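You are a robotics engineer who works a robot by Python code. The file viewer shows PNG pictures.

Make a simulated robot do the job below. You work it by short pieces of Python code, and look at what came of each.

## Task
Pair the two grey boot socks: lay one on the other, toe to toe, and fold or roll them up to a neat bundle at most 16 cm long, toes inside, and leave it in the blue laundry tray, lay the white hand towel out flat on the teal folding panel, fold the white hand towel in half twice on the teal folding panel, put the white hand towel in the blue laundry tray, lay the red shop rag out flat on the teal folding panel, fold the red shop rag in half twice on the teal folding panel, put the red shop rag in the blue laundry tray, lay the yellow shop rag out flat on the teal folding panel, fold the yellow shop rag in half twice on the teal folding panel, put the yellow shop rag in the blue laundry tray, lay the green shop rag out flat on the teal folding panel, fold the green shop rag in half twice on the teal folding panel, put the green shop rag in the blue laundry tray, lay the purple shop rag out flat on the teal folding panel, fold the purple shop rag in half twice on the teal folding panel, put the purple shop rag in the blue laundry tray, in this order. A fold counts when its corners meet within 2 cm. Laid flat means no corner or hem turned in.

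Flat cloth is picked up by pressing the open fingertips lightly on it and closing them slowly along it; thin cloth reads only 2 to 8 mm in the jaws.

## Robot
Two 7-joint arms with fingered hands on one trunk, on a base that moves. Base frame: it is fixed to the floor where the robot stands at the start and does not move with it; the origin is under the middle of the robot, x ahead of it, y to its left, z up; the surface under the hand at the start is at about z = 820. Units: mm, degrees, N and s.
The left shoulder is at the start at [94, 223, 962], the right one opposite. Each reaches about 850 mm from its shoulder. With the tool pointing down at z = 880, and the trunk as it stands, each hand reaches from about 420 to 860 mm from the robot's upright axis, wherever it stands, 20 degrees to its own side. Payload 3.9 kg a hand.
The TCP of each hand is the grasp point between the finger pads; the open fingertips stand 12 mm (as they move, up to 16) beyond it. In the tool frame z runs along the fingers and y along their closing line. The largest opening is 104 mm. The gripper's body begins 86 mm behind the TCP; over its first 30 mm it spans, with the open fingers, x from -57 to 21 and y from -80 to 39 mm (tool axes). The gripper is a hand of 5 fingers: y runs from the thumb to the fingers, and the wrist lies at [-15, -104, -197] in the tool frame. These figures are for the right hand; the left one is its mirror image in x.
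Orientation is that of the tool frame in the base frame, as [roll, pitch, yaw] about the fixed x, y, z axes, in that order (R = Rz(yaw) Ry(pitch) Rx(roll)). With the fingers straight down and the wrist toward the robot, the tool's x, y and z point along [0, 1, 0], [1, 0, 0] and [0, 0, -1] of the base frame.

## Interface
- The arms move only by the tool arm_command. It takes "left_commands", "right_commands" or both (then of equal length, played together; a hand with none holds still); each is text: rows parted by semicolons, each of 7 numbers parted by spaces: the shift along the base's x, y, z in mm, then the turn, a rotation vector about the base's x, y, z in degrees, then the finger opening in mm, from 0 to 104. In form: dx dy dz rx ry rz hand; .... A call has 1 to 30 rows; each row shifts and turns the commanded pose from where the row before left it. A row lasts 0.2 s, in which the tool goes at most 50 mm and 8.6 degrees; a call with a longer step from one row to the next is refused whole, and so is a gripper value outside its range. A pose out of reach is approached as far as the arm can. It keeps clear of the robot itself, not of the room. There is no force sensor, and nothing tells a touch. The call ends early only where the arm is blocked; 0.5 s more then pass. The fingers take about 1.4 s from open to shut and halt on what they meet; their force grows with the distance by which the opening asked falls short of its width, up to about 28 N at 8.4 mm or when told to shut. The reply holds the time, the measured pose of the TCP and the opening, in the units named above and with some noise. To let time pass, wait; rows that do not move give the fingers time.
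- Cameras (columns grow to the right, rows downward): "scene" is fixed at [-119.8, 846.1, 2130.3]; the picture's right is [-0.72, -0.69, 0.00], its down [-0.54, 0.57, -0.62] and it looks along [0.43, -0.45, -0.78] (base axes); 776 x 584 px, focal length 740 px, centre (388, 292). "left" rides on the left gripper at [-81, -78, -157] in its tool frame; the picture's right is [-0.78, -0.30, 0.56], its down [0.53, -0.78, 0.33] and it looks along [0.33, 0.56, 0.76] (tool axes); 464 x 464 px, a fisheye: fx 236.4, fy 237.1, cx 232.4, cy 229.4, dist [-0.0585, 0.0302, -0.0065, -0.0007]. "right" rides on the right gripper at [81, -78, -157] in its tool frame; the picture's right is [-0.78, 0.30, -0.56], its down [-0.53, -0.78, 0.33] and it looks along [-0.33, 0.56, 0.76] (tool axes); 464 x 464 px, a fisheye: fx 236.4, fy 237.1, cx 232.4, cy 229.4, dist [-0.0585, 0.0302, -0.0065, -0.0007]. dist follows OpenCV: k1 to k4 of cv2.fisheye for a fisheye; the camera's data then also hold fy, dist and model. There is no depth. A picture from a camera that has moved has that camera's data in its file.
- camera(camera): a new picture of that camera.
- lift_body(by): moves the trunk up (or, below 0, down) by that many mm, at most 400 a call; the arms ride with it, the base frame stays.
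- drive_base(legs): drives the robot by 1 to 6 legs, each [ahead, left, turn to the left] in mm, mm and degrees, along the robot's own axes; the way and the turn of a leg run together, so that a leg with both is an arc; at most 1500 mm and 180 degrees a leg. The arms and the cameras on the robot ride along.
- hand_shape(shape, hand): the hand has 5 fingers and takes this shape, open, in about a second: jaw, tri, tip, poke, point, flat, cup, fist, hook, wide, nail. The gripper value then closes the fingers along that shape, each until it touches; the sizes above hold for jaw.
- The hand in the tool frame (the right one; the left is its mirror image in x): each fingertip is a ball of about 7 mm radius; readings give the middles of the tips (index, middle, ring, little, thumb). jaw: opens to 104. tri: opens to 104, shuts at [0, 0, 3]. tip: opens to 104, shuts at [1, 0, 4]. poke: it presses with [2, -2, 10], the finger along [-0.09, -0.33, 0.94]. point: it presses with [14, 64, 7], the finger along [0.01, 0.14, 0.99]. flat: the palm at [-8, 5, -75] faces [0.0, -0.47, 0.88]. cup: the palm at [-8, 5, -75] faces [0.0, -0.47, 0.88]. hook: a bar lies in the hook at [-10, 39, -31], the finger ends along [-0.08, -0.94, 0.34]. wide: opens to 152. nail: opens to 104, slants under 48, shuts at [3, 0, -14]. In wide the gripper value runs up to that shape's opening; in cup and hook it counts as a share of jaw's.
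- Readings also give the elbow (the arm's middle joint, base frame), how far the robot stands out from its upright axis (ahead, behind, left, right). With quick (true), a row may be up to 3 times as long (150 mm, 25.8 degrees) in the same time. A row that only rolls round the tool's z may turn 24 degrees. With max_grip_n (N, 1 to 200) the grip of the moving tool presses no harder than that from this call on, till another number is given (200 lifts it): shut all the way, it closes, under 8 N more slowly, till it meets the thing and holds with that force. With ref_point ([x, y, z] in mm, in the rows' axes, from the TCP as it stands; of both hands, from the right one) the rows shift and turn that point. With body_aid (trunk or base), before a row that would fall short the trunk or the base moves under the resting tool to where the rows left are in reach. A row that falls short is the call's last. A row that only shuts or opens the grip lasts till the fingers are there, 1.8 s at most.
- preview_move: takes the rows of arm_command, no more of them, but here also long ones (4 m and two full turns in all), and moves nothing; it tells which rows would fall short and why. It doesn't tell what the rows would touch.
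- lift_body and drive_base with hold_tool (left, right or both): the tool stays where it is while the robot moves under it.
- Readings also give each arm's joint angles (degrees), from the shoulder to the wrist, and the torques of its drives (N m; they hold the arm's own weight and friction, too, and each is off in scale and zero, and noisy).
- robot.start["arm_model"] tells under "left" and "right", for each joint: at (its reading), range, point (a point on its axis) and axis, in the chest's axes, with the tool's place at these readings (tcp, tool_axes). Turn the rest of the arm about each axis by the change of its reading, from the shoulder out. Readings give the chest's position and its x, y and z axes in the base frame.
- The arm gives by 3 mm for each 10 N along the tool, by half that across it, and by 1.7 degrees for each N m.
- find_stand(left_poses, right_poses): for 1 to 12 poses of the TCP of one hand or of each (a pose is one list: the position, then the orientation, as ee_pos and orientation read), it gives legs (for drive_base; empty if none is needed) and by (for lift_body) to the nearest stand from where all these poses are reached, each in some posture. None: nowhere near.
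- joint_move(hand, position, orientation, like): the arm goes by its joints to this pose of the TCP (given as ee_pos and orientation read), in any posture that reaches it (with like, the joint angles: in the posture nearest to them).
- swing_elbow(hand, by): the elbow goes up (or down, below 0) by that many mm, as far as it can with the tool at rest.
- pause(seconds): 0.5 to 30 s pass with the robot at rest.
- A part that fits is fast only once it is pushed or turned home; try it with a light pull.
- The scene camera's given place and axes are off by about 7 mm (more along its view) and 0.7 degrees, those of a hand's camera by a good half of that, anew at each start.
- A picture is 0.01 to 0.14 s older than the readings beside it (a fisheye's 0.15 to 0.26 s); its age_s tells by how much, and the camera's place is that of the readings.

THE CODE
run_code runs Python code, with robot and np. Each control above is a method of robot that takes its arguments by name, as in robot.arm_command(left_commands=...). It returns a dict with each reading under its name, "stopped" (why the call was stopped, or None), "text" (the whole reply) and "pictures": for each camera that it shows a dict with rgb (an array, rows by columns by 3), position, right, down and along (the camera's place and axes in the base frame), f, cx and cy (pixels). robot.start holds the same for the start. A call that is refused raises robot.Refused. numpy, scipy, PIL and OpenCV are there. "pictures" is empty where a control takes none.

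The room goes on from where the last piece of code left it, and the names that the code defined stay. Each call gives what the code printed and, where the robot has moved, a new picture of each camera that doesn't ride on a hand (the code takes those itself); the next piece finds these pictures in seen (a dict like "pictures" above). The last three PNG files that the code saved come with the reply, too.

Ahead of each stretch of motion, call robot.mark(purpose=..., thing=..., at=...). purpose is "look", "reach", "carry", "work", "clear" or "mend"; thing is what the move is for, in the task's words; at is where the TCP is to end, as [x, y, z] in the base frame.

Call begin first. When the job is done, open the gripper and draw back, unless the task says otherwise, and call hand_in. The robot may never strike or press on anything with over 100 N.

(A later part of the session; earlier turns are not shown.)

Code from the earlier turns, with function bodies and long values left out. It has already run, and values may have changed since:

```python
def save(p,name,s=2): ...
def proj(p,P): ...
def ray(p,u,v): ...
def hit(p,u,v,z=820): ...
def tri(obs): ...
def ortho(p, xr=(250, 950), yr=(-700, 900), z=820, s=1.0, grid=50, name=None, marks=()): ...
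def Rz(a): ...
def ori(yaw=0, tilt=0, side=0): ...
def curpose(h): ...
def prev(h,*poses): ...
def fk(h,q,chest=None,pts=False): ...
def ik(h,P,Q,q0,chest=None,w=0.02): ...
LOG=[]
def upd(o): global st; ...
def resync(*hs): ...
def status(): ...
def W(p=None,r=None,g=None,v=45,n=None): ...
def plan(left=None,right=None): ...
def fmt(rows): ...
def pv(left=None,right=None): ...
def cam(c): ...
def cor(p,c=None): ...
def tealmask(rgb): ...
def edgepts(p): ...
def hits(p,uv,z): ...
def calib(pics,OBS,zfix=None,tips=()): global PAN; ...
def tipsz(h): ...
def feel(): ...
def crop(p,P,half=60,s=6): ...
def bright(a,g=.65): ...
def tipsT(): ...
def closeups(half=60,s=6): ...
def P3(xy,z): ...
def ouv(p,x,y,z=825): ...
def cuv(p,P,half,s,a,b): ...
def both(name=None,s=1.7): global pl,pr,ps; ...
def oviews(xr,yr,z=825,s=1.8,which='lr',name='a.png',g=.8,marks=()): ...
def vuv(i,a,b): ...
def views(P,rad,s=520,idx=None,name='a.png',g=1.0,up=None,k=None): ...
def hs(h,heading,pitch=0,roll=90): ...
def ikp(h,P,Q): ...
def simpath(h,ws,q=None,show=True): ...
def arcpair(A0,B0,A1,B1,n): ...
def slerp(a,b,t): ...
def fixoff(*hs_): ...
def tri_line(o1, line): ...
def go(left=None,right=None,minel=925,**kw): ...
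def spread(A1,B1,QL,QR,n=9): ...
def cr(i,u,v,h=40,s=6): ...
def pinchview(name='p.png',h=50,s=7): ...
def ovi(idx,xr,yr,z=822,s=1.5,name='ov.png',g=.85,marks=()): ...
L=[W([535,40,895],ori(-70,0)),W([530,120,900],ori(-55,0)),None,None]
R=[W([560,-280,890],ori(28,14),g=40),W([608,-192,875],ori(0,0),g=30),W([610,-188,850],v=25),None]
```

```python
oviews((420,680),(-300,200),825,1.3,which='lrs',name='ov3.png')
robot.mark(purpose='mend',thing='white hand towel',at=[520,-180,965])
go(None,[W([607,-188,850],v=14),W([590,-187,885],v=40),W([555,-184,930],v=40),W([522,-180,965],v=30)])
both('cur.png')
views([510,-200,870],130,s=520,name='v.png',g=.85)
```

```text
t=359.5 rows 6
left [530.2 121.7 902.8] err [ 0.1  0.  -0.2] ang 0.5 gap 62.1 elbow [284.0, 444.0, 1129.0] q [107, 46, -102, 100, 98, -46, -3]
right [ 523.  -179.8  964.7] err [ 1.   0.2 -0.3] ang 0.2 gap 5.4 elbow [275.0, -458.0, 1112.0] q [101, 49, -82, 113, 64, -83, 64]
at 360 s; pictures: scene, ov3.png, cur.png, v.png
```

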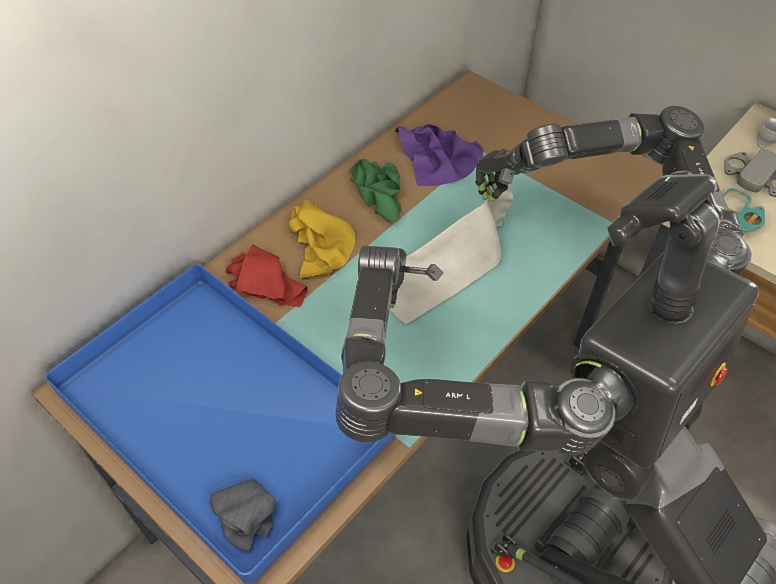

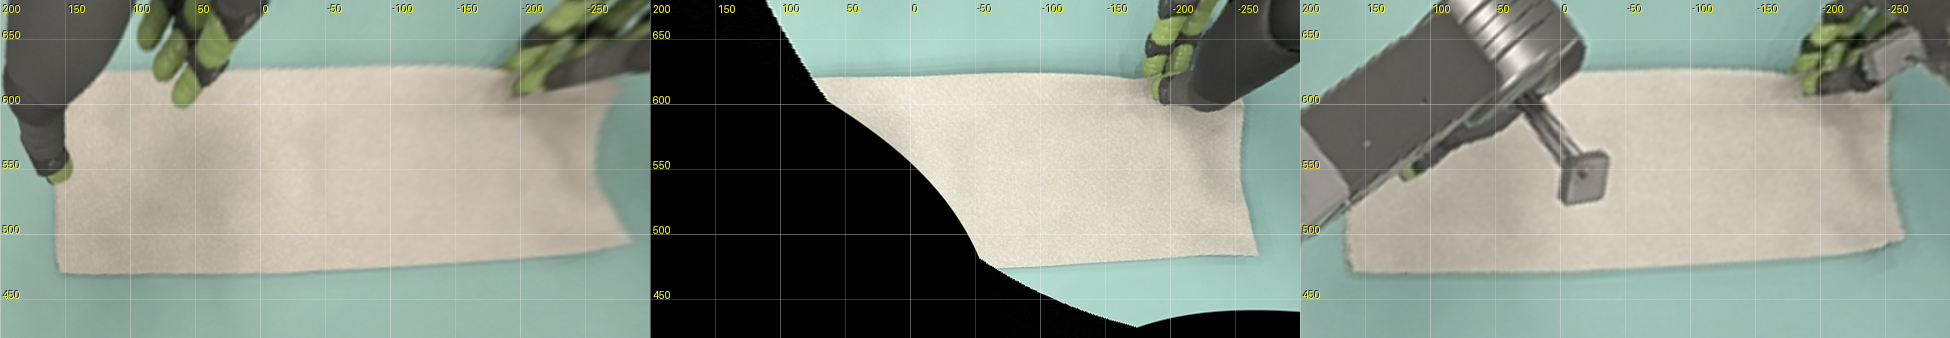

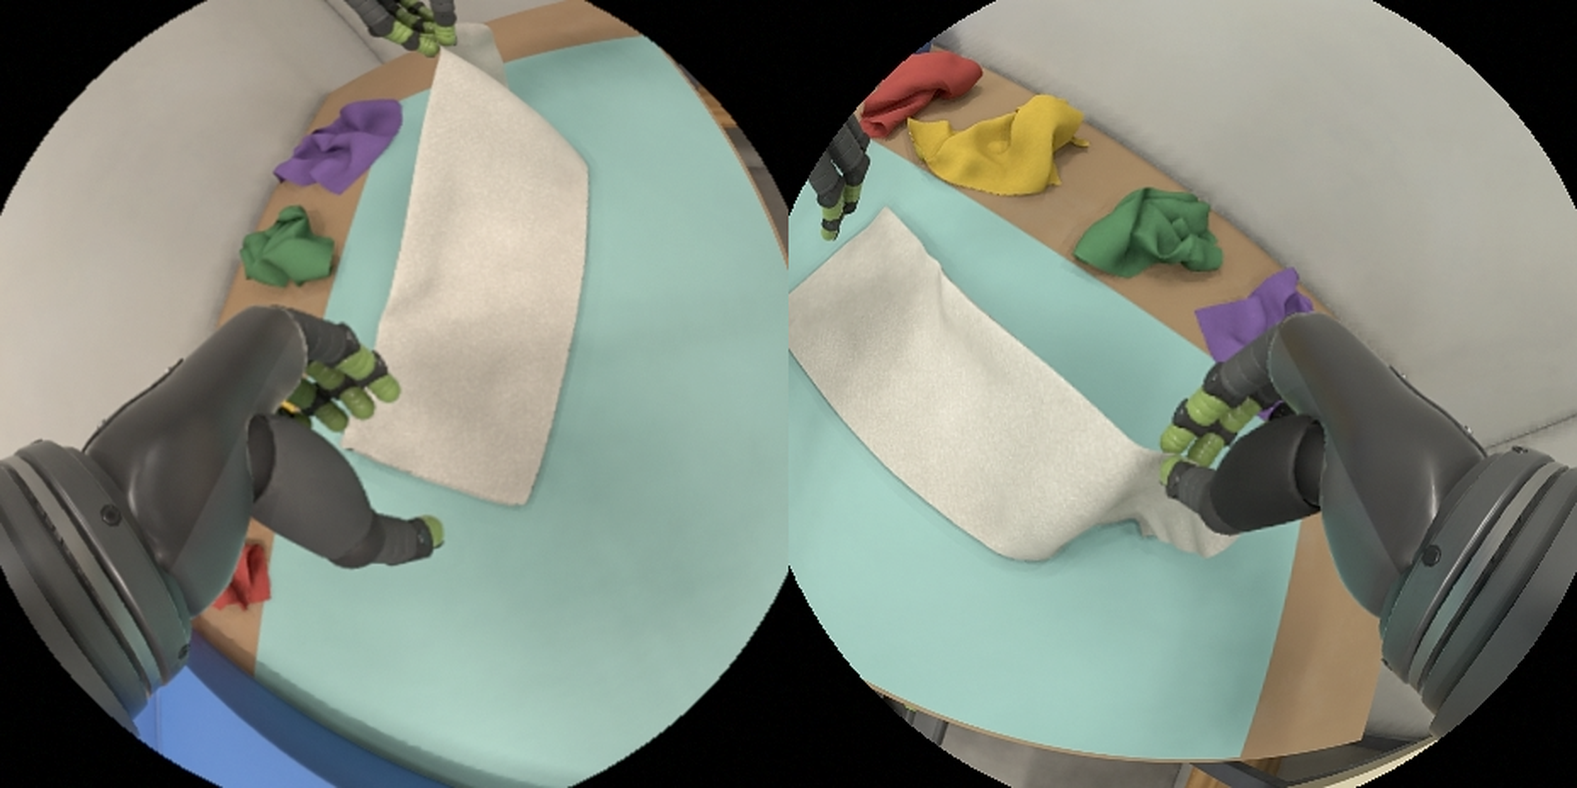

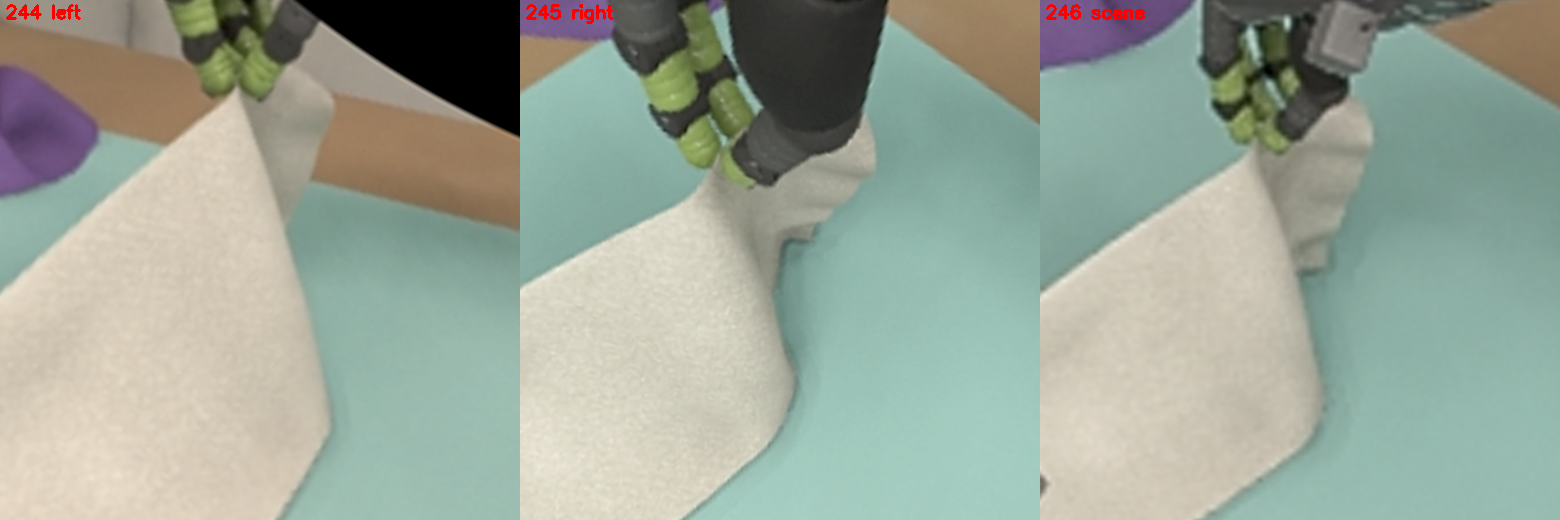

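```python
robot.mark(purpose='mend',thing='white hand towel',at=[640,-208,845])
R=[W([550,-178,952],v=32),W([582,-179,928],ori(0,-3),v=42),W([610,-184,895],ori(0,-7),v=45),W([630,-195,864],ori(0,-11),v=42),W([640,-207,845],ori(0,-14),v=28)]
print(pv(None,R));simpath('right',R)
go(None,R)
both('cur.png');oviews((420,700),(-320,180),825,1.3,which='lrs',name='ov.png')
```

```text
every row is in reach
right maxerr 0 min elbow z 1064 min wrist z 1062 q [91, 32, -85, 68, 71, -71, 38] elbow [328.0, -380.0, 1064.0] wrist [586.0, -222.0, 1062.0]
t=362.2 rows 5
left [530.  121.9 903.2] err [-0.1  0.2  0.2] ang 0.5 gap 62.1 elbow [284.0, 444.0, 1129.0] q [107, 46, -102, 100, 98, -46, -2]
right [ 639.1 -207.3  843.3] err [-0.9 -0.3 -1.7] ang 0.1 gap 5.4 elbow [326.0, -384.0, 1065.0] q [91, 33, -85, 70, 71, -72, 39]
at 362 s; pictures: scene, cur.png, ov.png
```

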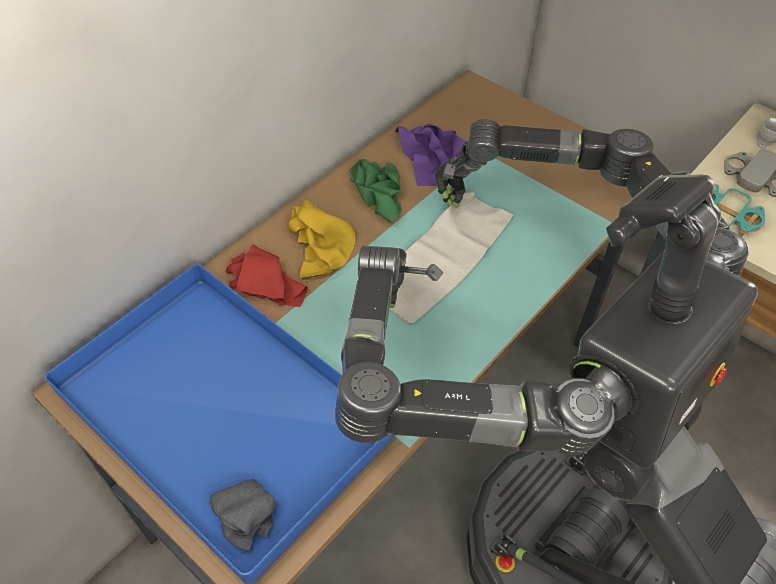

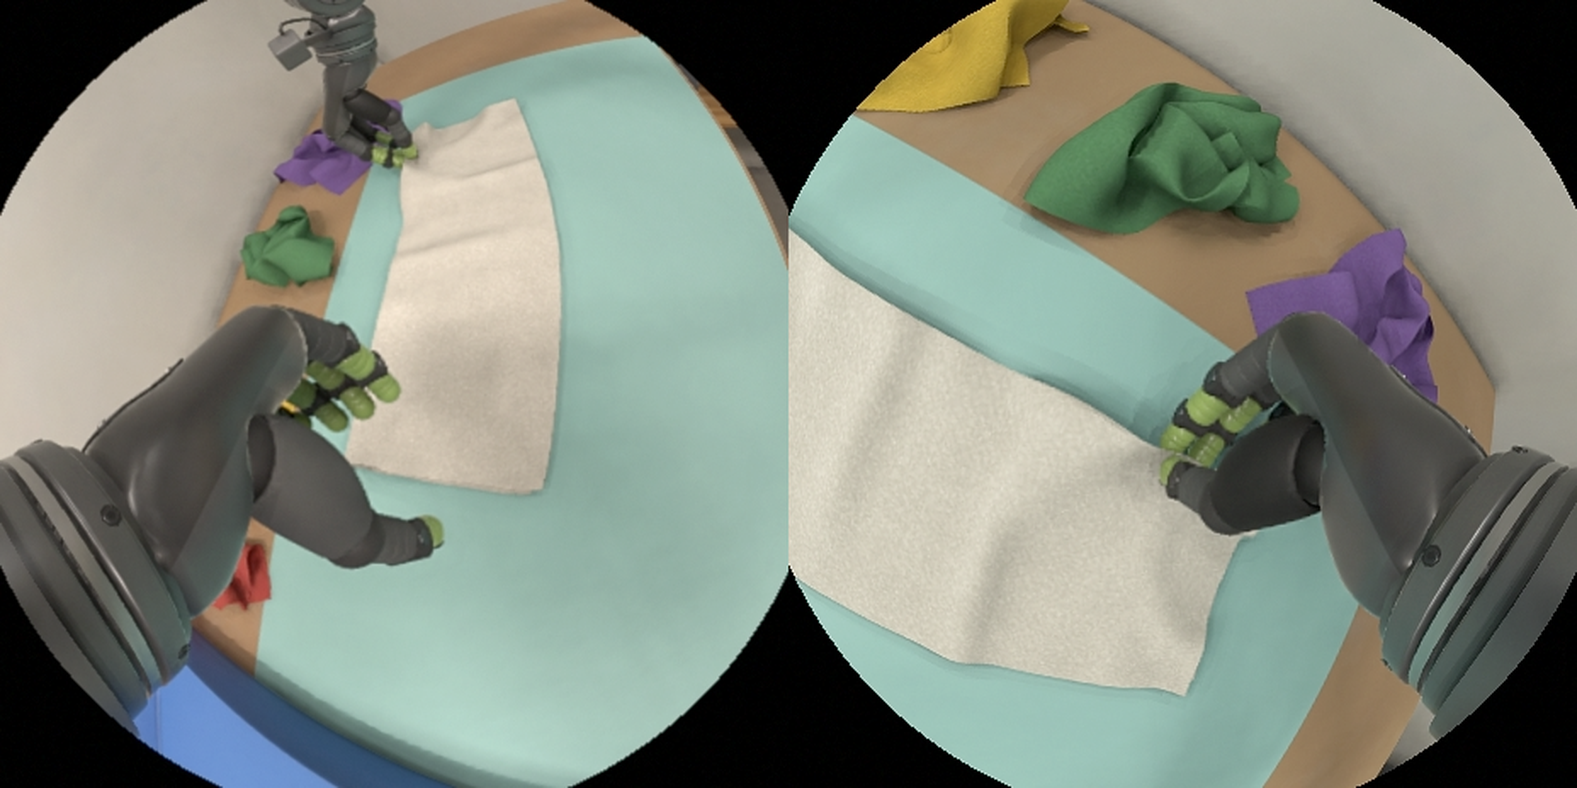

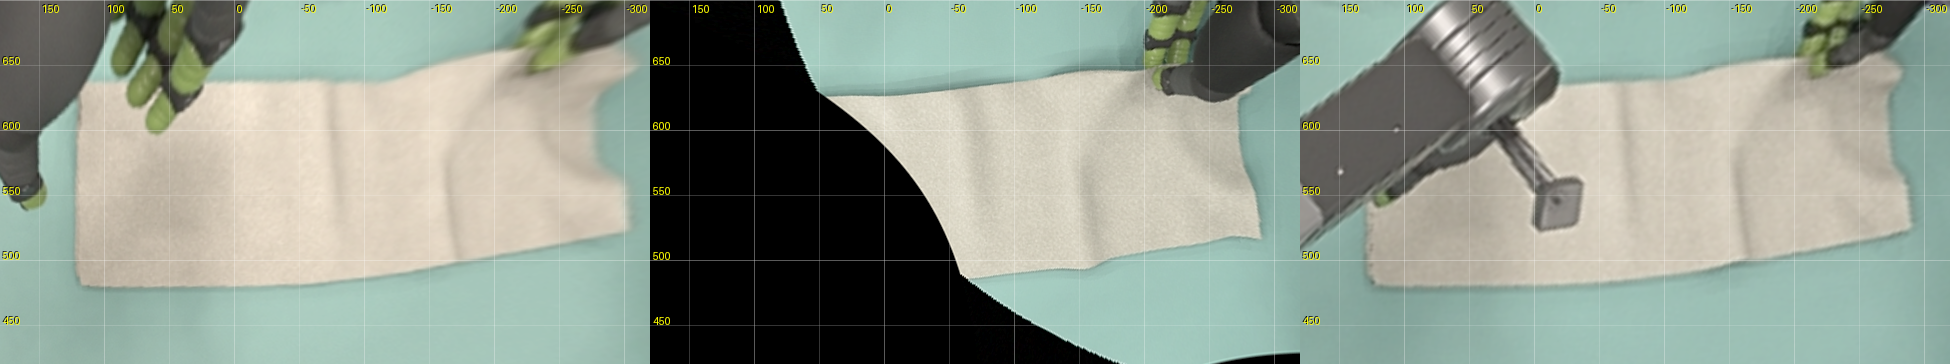

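```python
fixoff()
robot.mark(purpose='mend',thing='white hand towel',at=[630,-226,841])
L=[W([565,75,868],ori(-55,0)),W([568,68,845],v=24),W([568,68,833.6],v=11),W(n=2),W(n=1),W([568,68,872],v=40),W([560,10,890],ori(-72,0)),W([553,-85,882],ori(-89,-0.3),g=62)]
R=[None,None,None,W([630,-226,841],v=8),W([640,-227,842],g=30,n=3),W([646,-238,878],g=36,v=25),W([595,-310,890],ori(28,10),g=46),W([545,-370,872],ori(58,30),g=54)]
print(pv(L,R));simpath('left',[w for w in L if w]);simpath('right',[w for w in R if w])
go(L,R)
both('cur.png');oviews((420,700),(-320,180),825,1.3,which='lrs',name='ov.png')
views([515,-280,830],45,s=600,idx=[len(LOG)-2,len(LOG)-1],name='v.png',g=.65)
```

```text
every row is in reach
left maxerr 0 min elbow z 1083 min wrist z 1031 q [95, 8, -90, 62, 112, -60, -42] elbow [371.0, 250.0, 1083.0] wrist [566.0, 19.0, 1080.0]
right maxerr 0 min elbow z 1017 min wrist z 991 q [58, 69, -54, 73, 143, -58, -80] elbow [156.0, -522.0, 1017.0] wrist [458.0, -538.0, 991.0]
t=367.8 rows 24
left [551.1 -86.6 878.4] err [-1.9 -1.6 -3.6] ang 0.5 gap 62.1 elbow [369.0, 256.0, 1084.0] q [96, 9, -91, 64, 114, -59, -41]
right [ 546.5 -369.8  874.1] err [1.5 0.2 2.1] ang 0.2 gap 53.5 elbow [156.0, -527.0, 1025.0] q [60, 70, -56, 74, 144, -58, -80]
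at 368 s; pictures: scene, cur.png, ov.png, v.png
```

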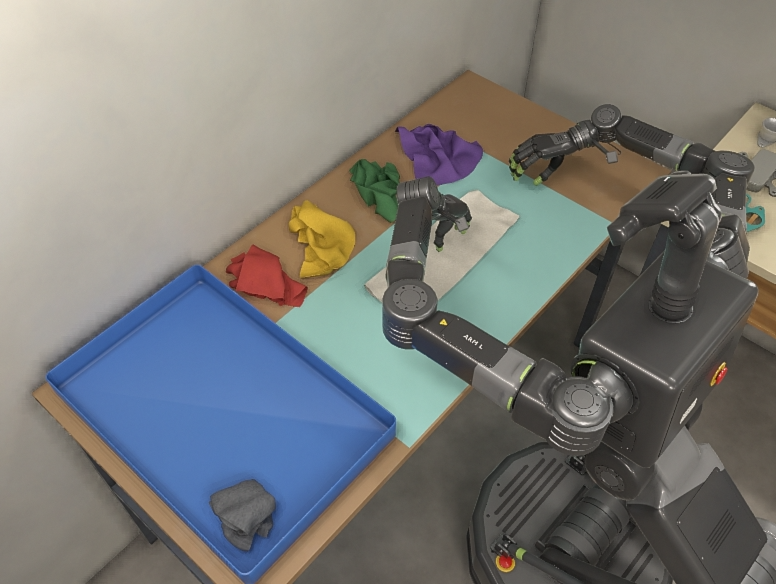

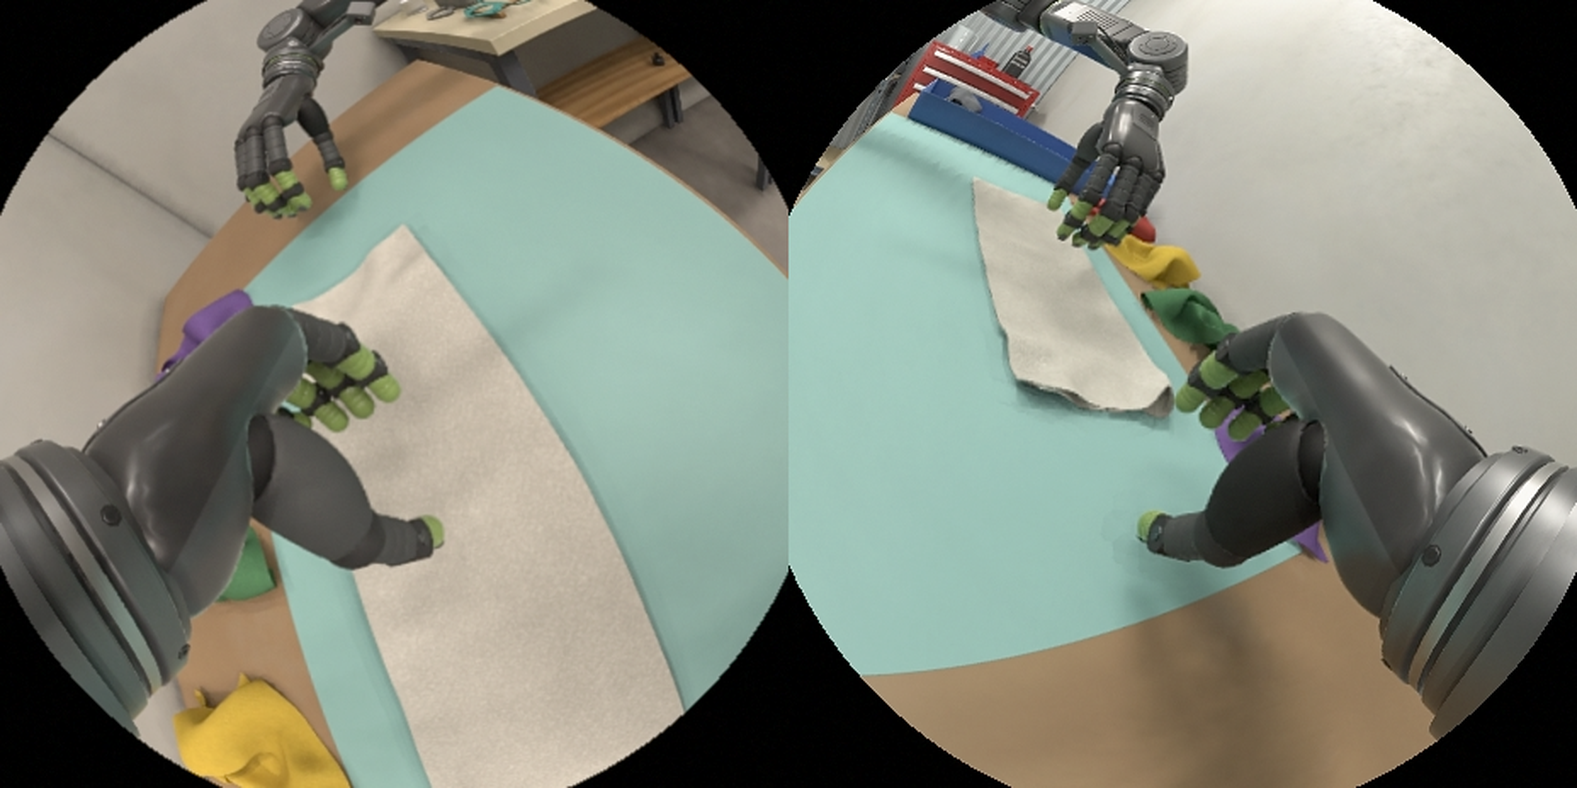

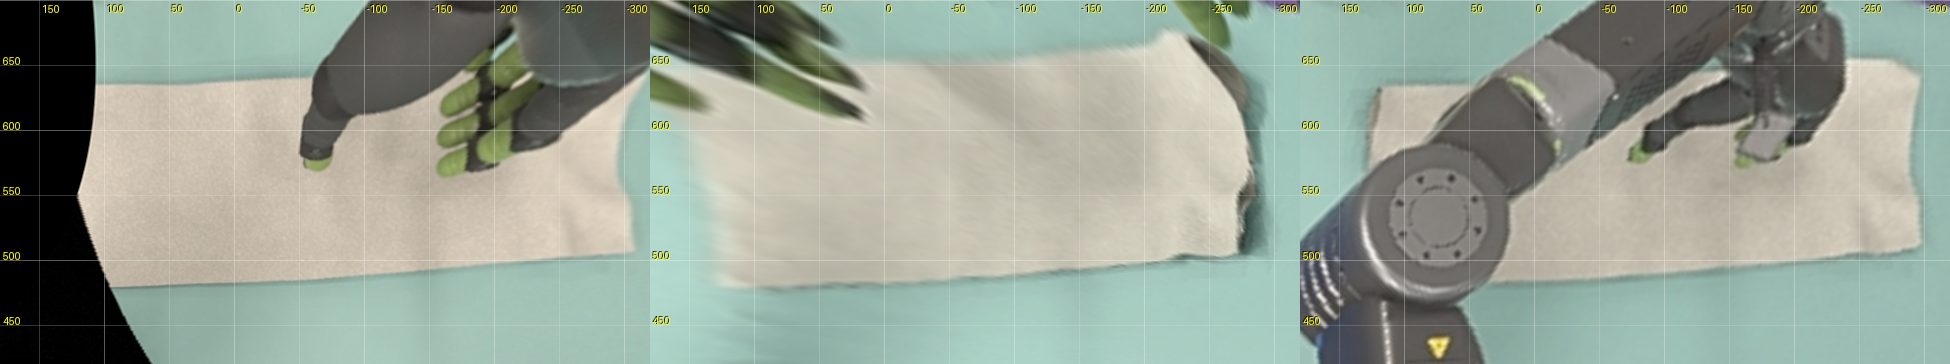

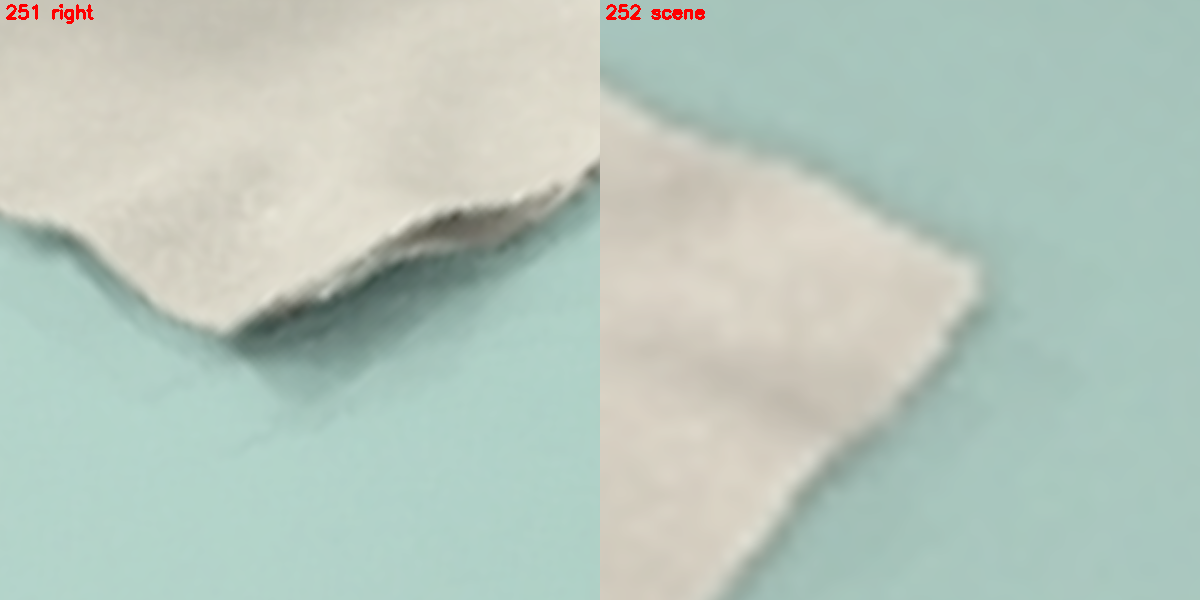

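```python
fixoff('left')
robot.mark(purpose='reach',thing='white hand towel',at=[558,-83,833])
go([W([558,-83,856],ori(-86.4,-0.3),g=62),W([558,-83,842],v=14)],None,quiet=True);feel();fixoff('left')
go([W([558,-83,832.6],v=8),W(n=1)],None,quiet=True);feel();status()
```

```text
left cmdz 842.0 z 842.7 tips [831.2 831.5 835.2 847.4 832.8] gap 62.1 tq [19.27, 0.52, 6.43, 0.5, 0.21, 0.78, 0.03]
right cmdz 872.0 z 872.8 tips [879.6 879.2 883.3 894.5 845.5] gap 53.5 tq [10.46, 8.12, 7.69, 1.29, 1.02, -0.01, -0.05]
left cmdz 832.6 z 834.4 tips [823.  823.8 827.  839.2 824.5] gap 62.3 tq [17.41, -0.16, 5.85, 0.31, 0.24, 0.58, -0.03]
right cmdz 872.0 z 873.0 tips [879.8 879.4 883.5 894.7 845.7] gap 53.5 tq [10.38, 7.99, 8.18, 0.95, 1.01, 0.06, -0.04]
left [558.4 -82.6 834.4] err [0.4 0.4 1.8] ang 0.5 gap 62.3 elbow [370.0, 251.0, 1064.0] q [92, 9, -94, 62, 112, -54, -42]
right [ 546.1 -370.8  873. ] err [ 1.1 -0.8  1. ] ang 0.1 gap 53.5 elbow [156.0, -527.0, 1025.0] q [60, 70, -57, 74, 144, -58, -80]
at 370 s; pictures: scene
```

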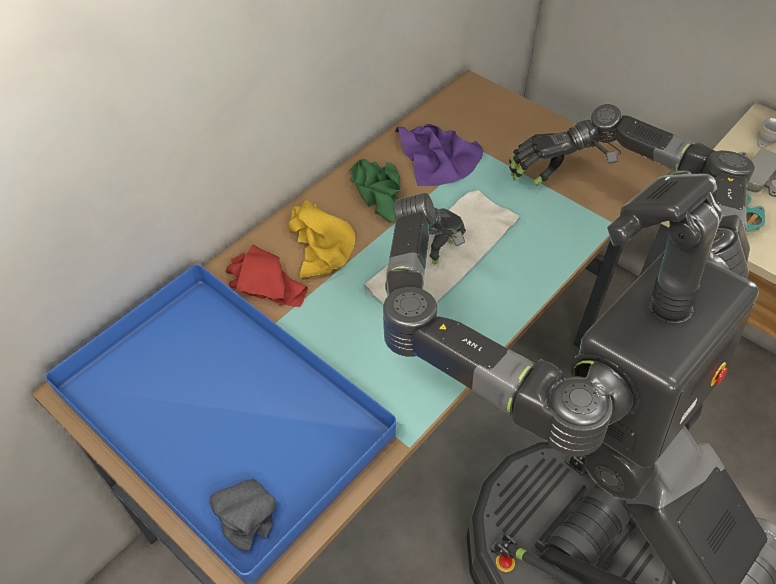

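```python
robot.mark(purpose='work',thing='white hand towel',at=[558,-83,832])
go([W([558,-83,831.6],ori(-86.4,0.45)),W(n=1)],None,quiet=True);feel()
go([W(g=38,n=4),W(n=1)],None,quiet=True,max_grip_n=16);feel()
both('cur.png');oviews((420,700),(-320,180),825,1.3,which='lrs',name='ov.png')
views([540,-83,835],70,s=600,idx=[len(LOG)-3,len(LOG)-2],name='v.png',g=.8)
```

```text
left cmdz 831.6 z 832.7 tips [821.5 822.3 825.6 837.7 822.5] gap 62.0 tq [16.81, 0.85, 4.79, 1.05, -0.06, 0.33, -0.01]
right cmdz 872.0 z 872.8 tips [879.6 879.2 883.3 894.5 845.5] gap 53.5 tq [10.38, 7.73, 8.01, 0.34, 0.98, -0.03, -0.11]
left cmdz 831.6 z 831.8 tips [822.5 822.2 825.5 837.3 823.9] gap 25.2 tq [16.91, -0.13, 4.82, 0.14, 0.11, 0.39, -0.03]
right cmdz 872.0 z 873.1 tips [879.9 879.5 883.6 894.8 845.8] gap 53.5 tq [9.94, 8.55, 8.13, 0.72, 0.98, 0.0, -0.06]
at 374 s; pictures: scene, cur.png, ov.png, v.png
```

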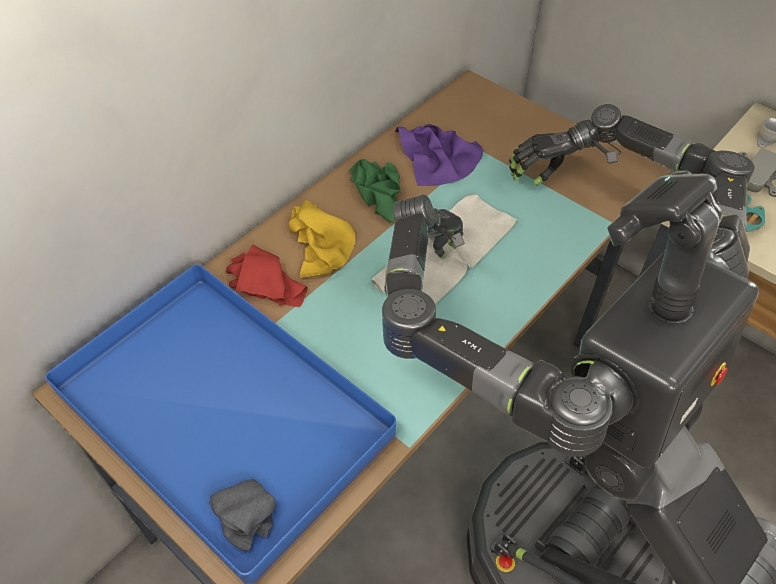

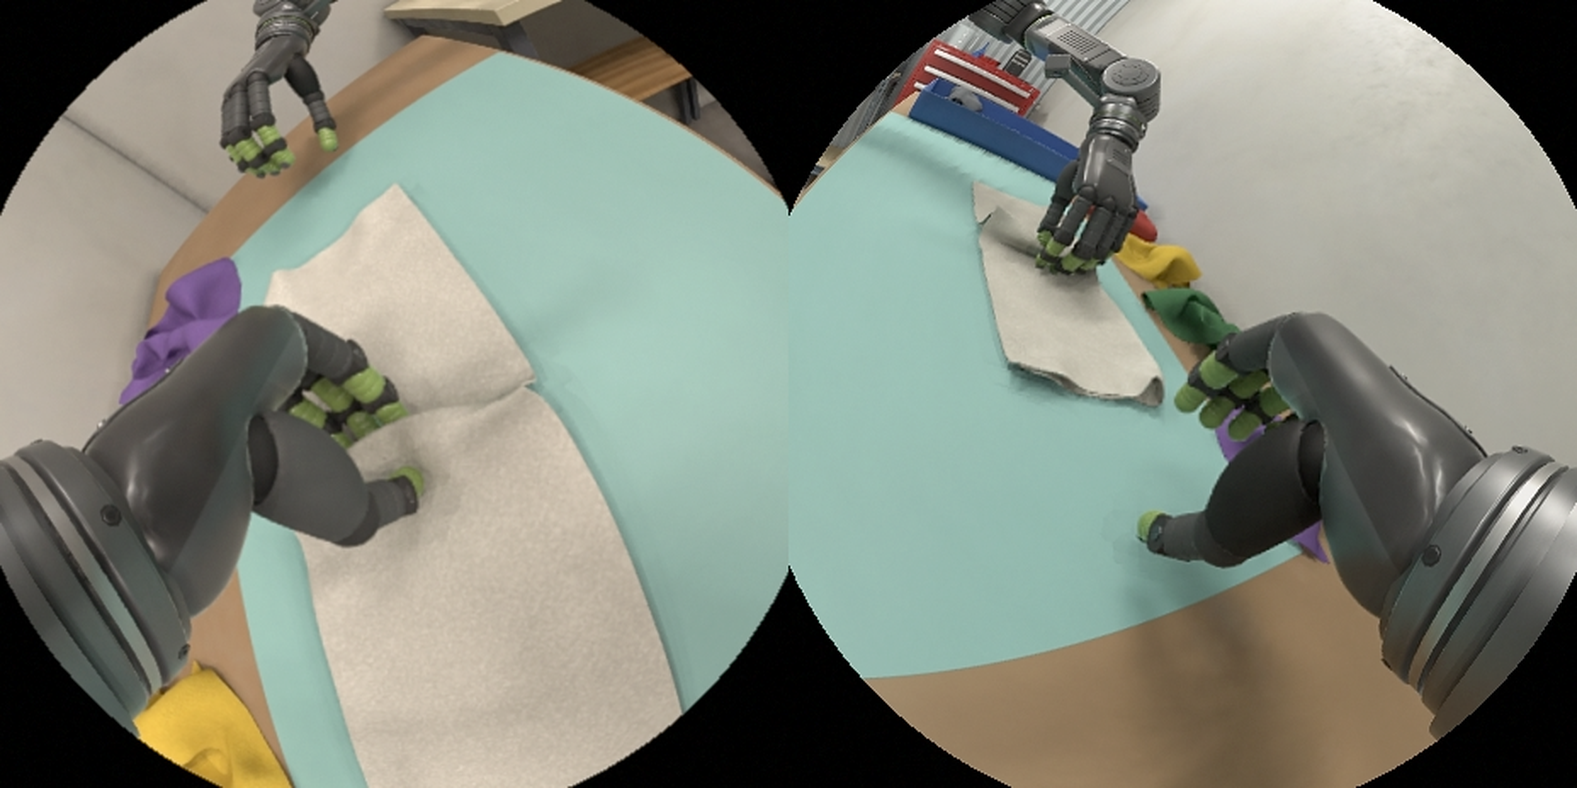

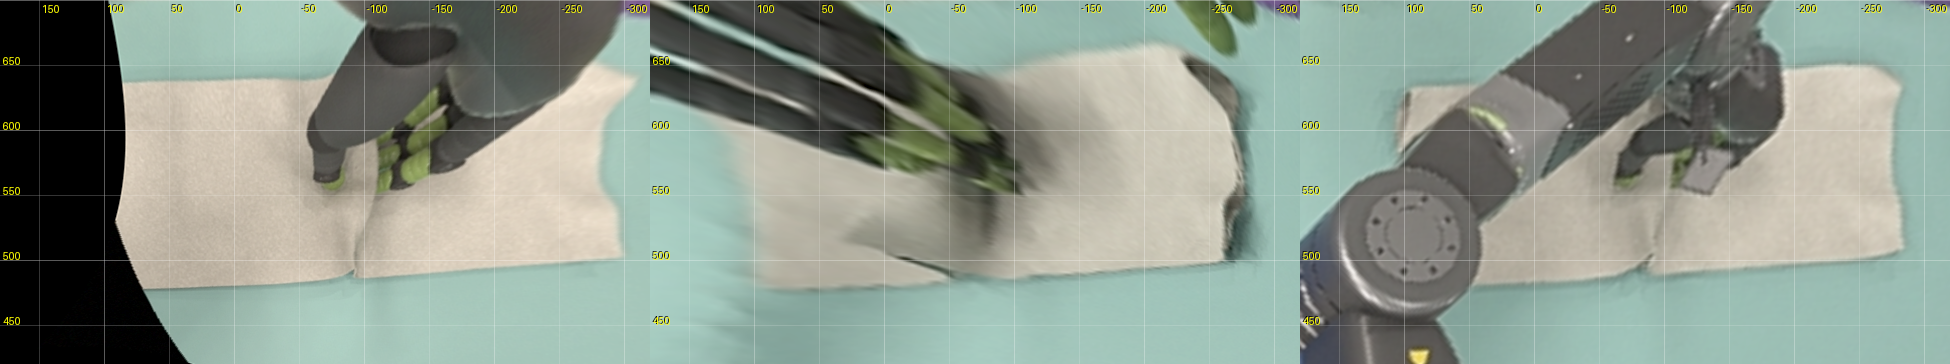

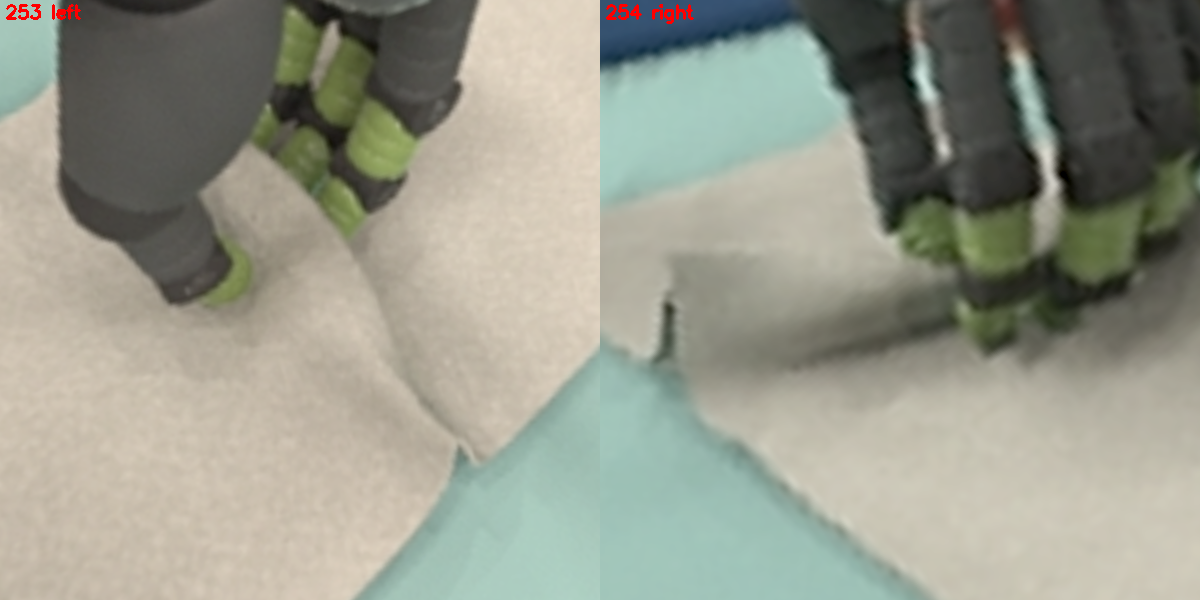

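```python
robot.mark(purpose='work',thing='white hand towel',at=[558,-83,1035])
go([W(g=0,n=4),W(n=2),W([558,-83,845],v=13),W([558,-83,1000],v=32),W([558,-83,1035],v=18),W(n=2)],None,max_grip_n=14)
both('cur.png')
views([558,-83,930],130,s=520,name='v.png',g=.8)
```

```text
t=378.1 rows 17
left [ 555.4  -81.9 1034.3] err [-2.6  1.1 -0.7] ang 0.5 gap 6.4 elbow [362.0, 244.0, 1166.0] q [110, 8, -86, 58, 120, -71, -36]
right [ 546.3 -370.7  872.5] err [ 1.3 -0.7  0.5] ang 0.2 gap 53.5 elbow [156.0, -527.0, 1025.0] q [60, 69, -57, 74, 144, -58, -80]
at 379 s; pictures: scene, cur.png, v.png
```

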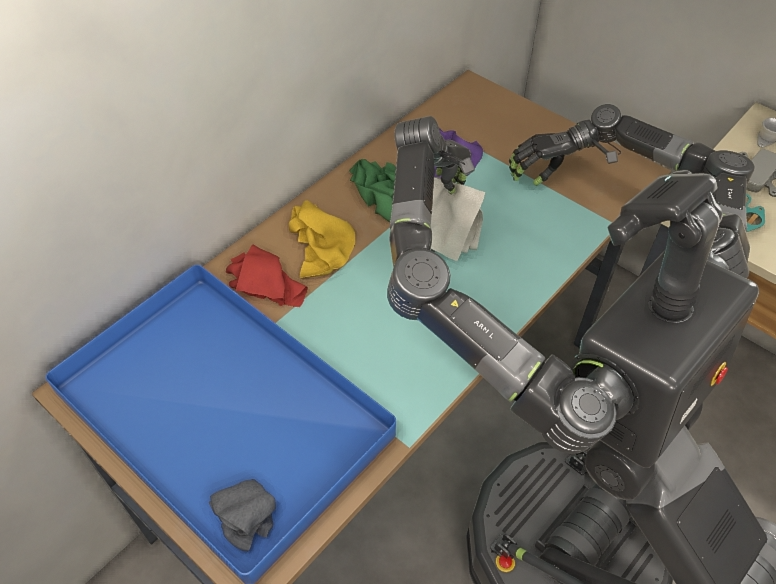

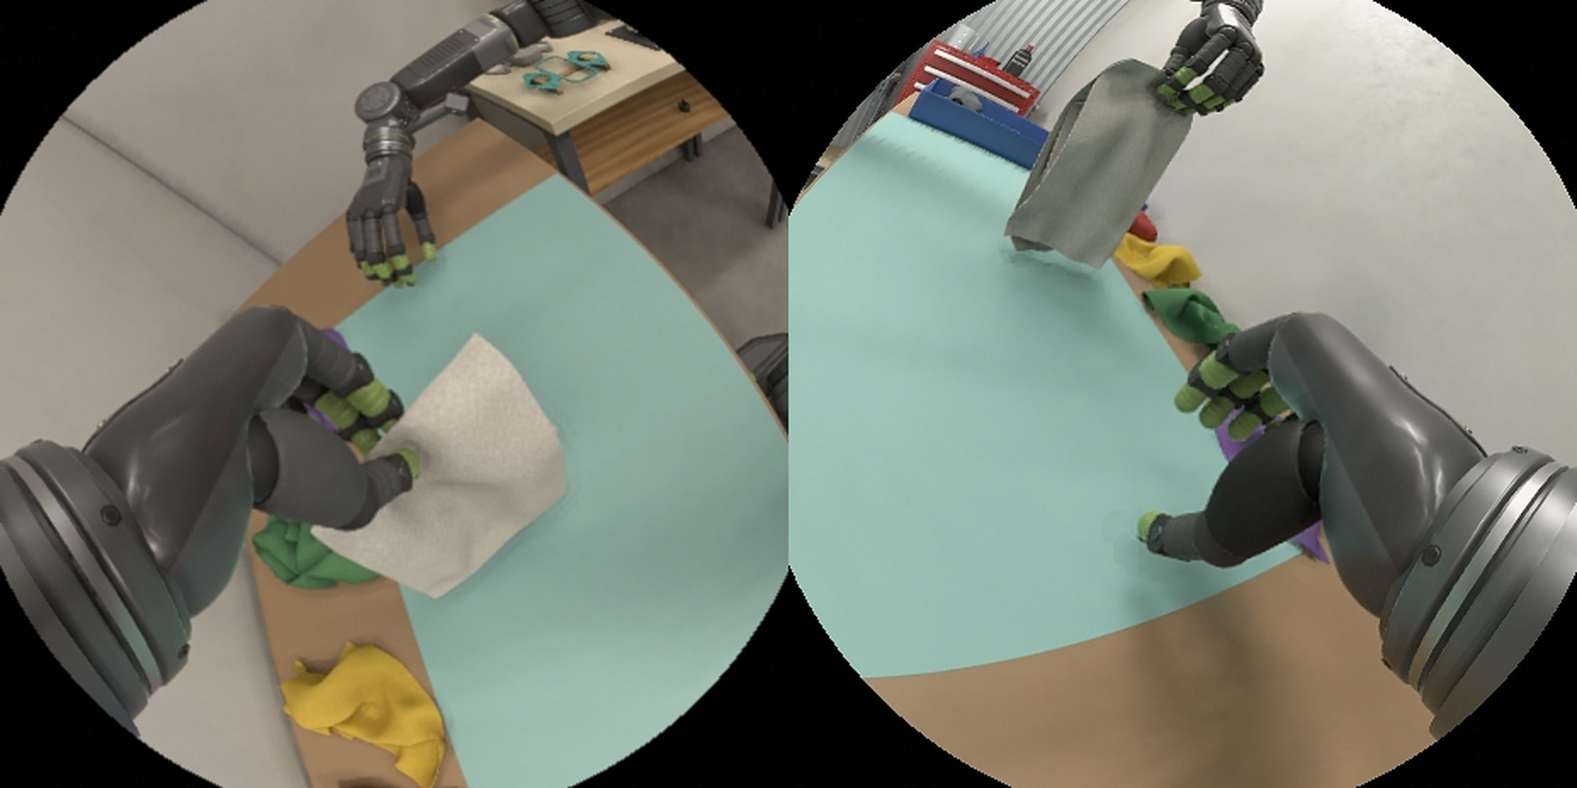

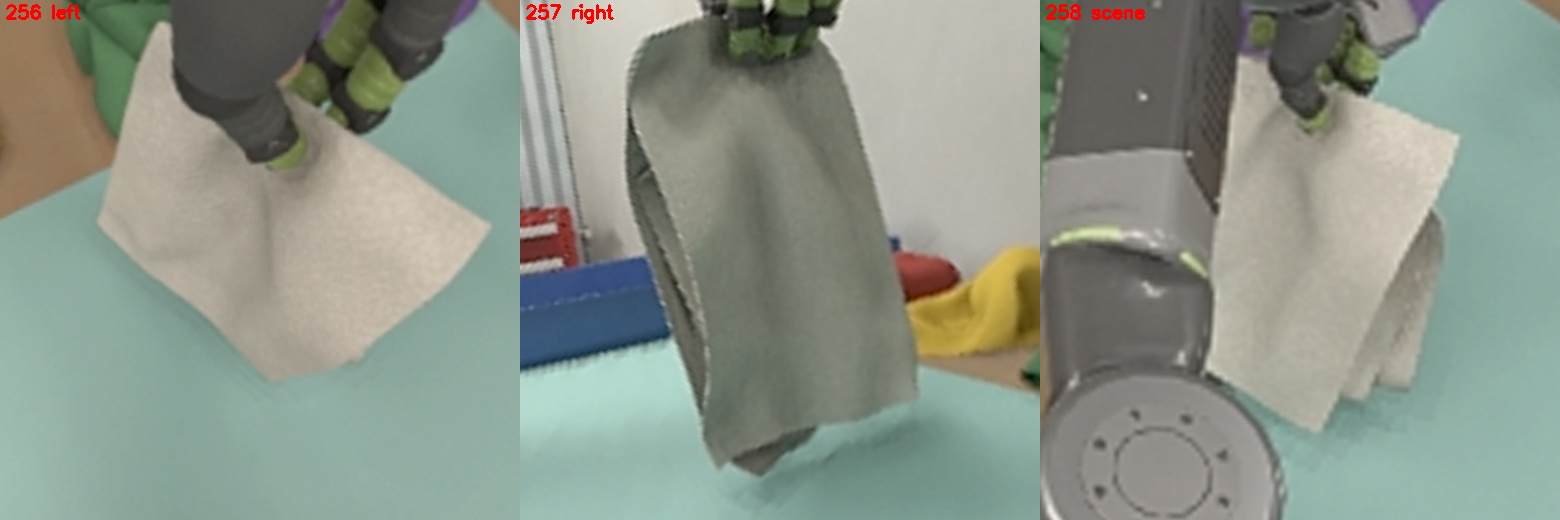

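```python
views([520,-80,850],60,s=520,name='v.png',g=.7)
```

```text
at 379 s; pictures: v.png
```

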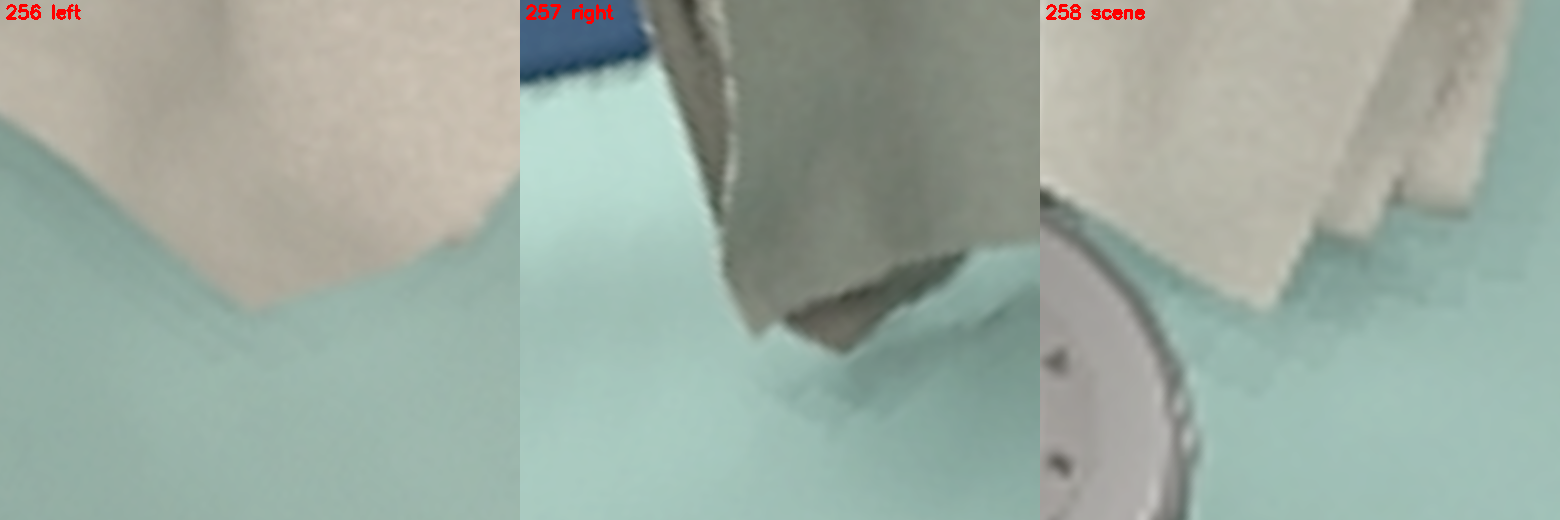

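```python
print('TL',tri([vuv(256,255,313),vuv(258,1268,312)]))
print('mid',tri([vuv(257,845,353),vuv(258,1368,240)]),tri([vuv(257,755,338),vuv(258,1368,240)]))
print('right',tri([vuv(257,755,338),vuv(258,1470,212)]),tri([vuv(257,845,353),vuv(258,1470,212)]))
print(tri([vuv(256,465,242),vuv(258,1470,212)]),tri([vuv(256,465,242),vuv(258,1368,240)]))
q,u,v=vuv(256,255,313)
views([558,-83,930],130,s=520,name='v2.png',g=.8)
print('crease corner R',tri([vuv(257,918,398),vuv(258,1210,372)]),'L',tri([vuv(256,100,220),vuv(258,1210,372)]))
print('ridge near end',tri([vuv(256,490,228),vuv(258,1458,135)]),'far',tri([vuv(256,160,22),vuv(258,1240,55)]))
```

```text
TL (array([514.5, -70.6, 842.7]), [4.2, 4.2])
mid (array([ 522. , -108.2,  834.2]), [0.8, 0.8]) (array([510.7, -99.3, 842.6]), [5.7, 5.7])
right (array([ 501.2, -120.6,  848.8]), [2.1, 2.1]) (array([ 511.8, -129.2,  841.1]), [4.0, 4.0])
(array([ 497.6, -117.6,  857.3]), [3.0, 3.0]) (array([ 506. , -111.2,  847.5]), [15.1, 15.1])
crease corner R (array([612.4, -78.5, 830. ]), [20.0, 20.0]) L (array([589.3, -24.2, 904.6]), [34.9, 34.9])
ridge near end (array([ 497.4, -112.4, 1046.4]), [2.2, 2.2]) far (array([ 593.6,  -58.6, 1061.3]), [1.1, 1.1])
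at 379 s; pictures: v2.png
```

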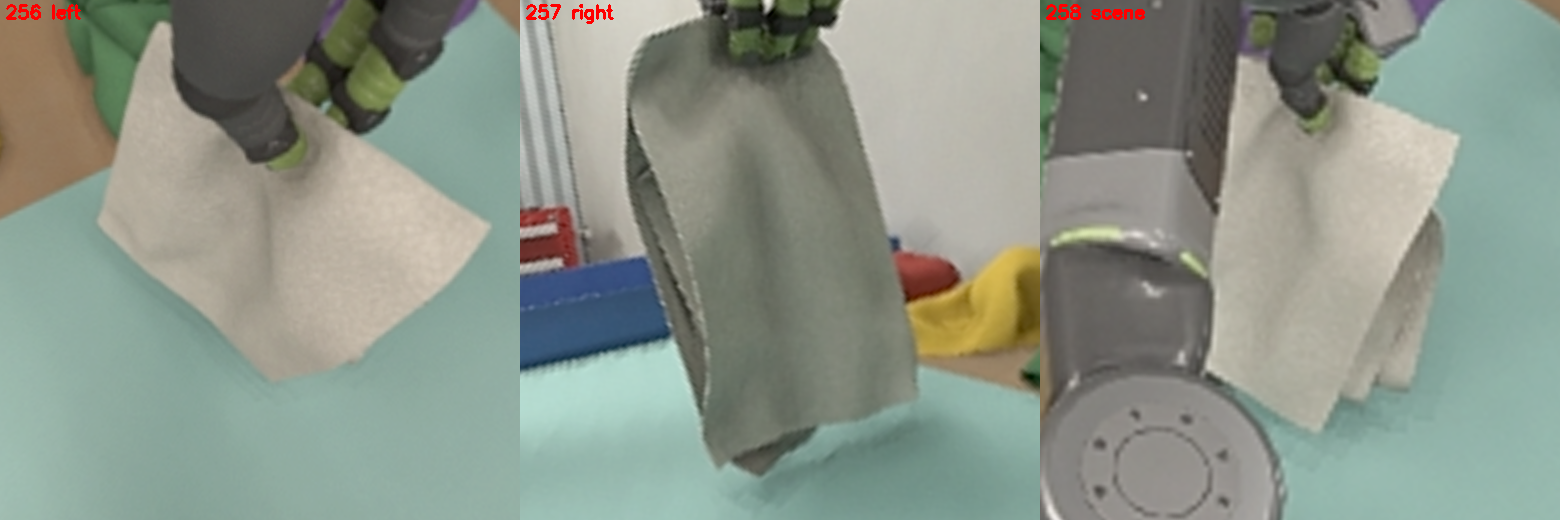

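```python
fixoff('left')
x=556;y0=-82
prof=[(20,1012,2),(60,998,5),(100,980,9),(135,950,13),(170,915,17),(200,880,21),(222,850,25)]
L=[W([x,y0,1031],ori(-106,0.5),n=3),W(n=1)]+[W([x,y0+d,z],ori(-106,t),v=49) for d,z,t in prof]
print(pv(L,None));simpath('left',L)
robot.mark(purpose='work',thing='white hand towel',at=[x,y0+222,850])
go(L,None)
both('cur.png');oviews((440,680),(-120,220),828,1.8,which='lrs',name='ov.png')
```

```text
every row is in reach
left maxerr 0 min elbow z 1012 min wrist z 985 q [80, 30, -74, 47, 136, -88, -94] elbow [324.0, 369.0, 1012.0] wrist [619.0, 307.0, 985.0]
t=382.6 rows 12
left [557.3 143.2 847.4] err [ 1.3  3.2 -2.6] ang 0.5 gap 6.4 elbow [322.0, 371.0, 1008.0] q [79, 30, -72, 48, 136, -89, -94]
right [ 546.2 -370.9  873.1] err [ 1.2 -0.9  1.1] ang 0.1 gap 53.5 elbow [156.0, -525.0, 1022.0] q [60, 69, -57, 74, 144, -58, -81]
at 383 s; pictures: scene, cur.png, ov.png
```

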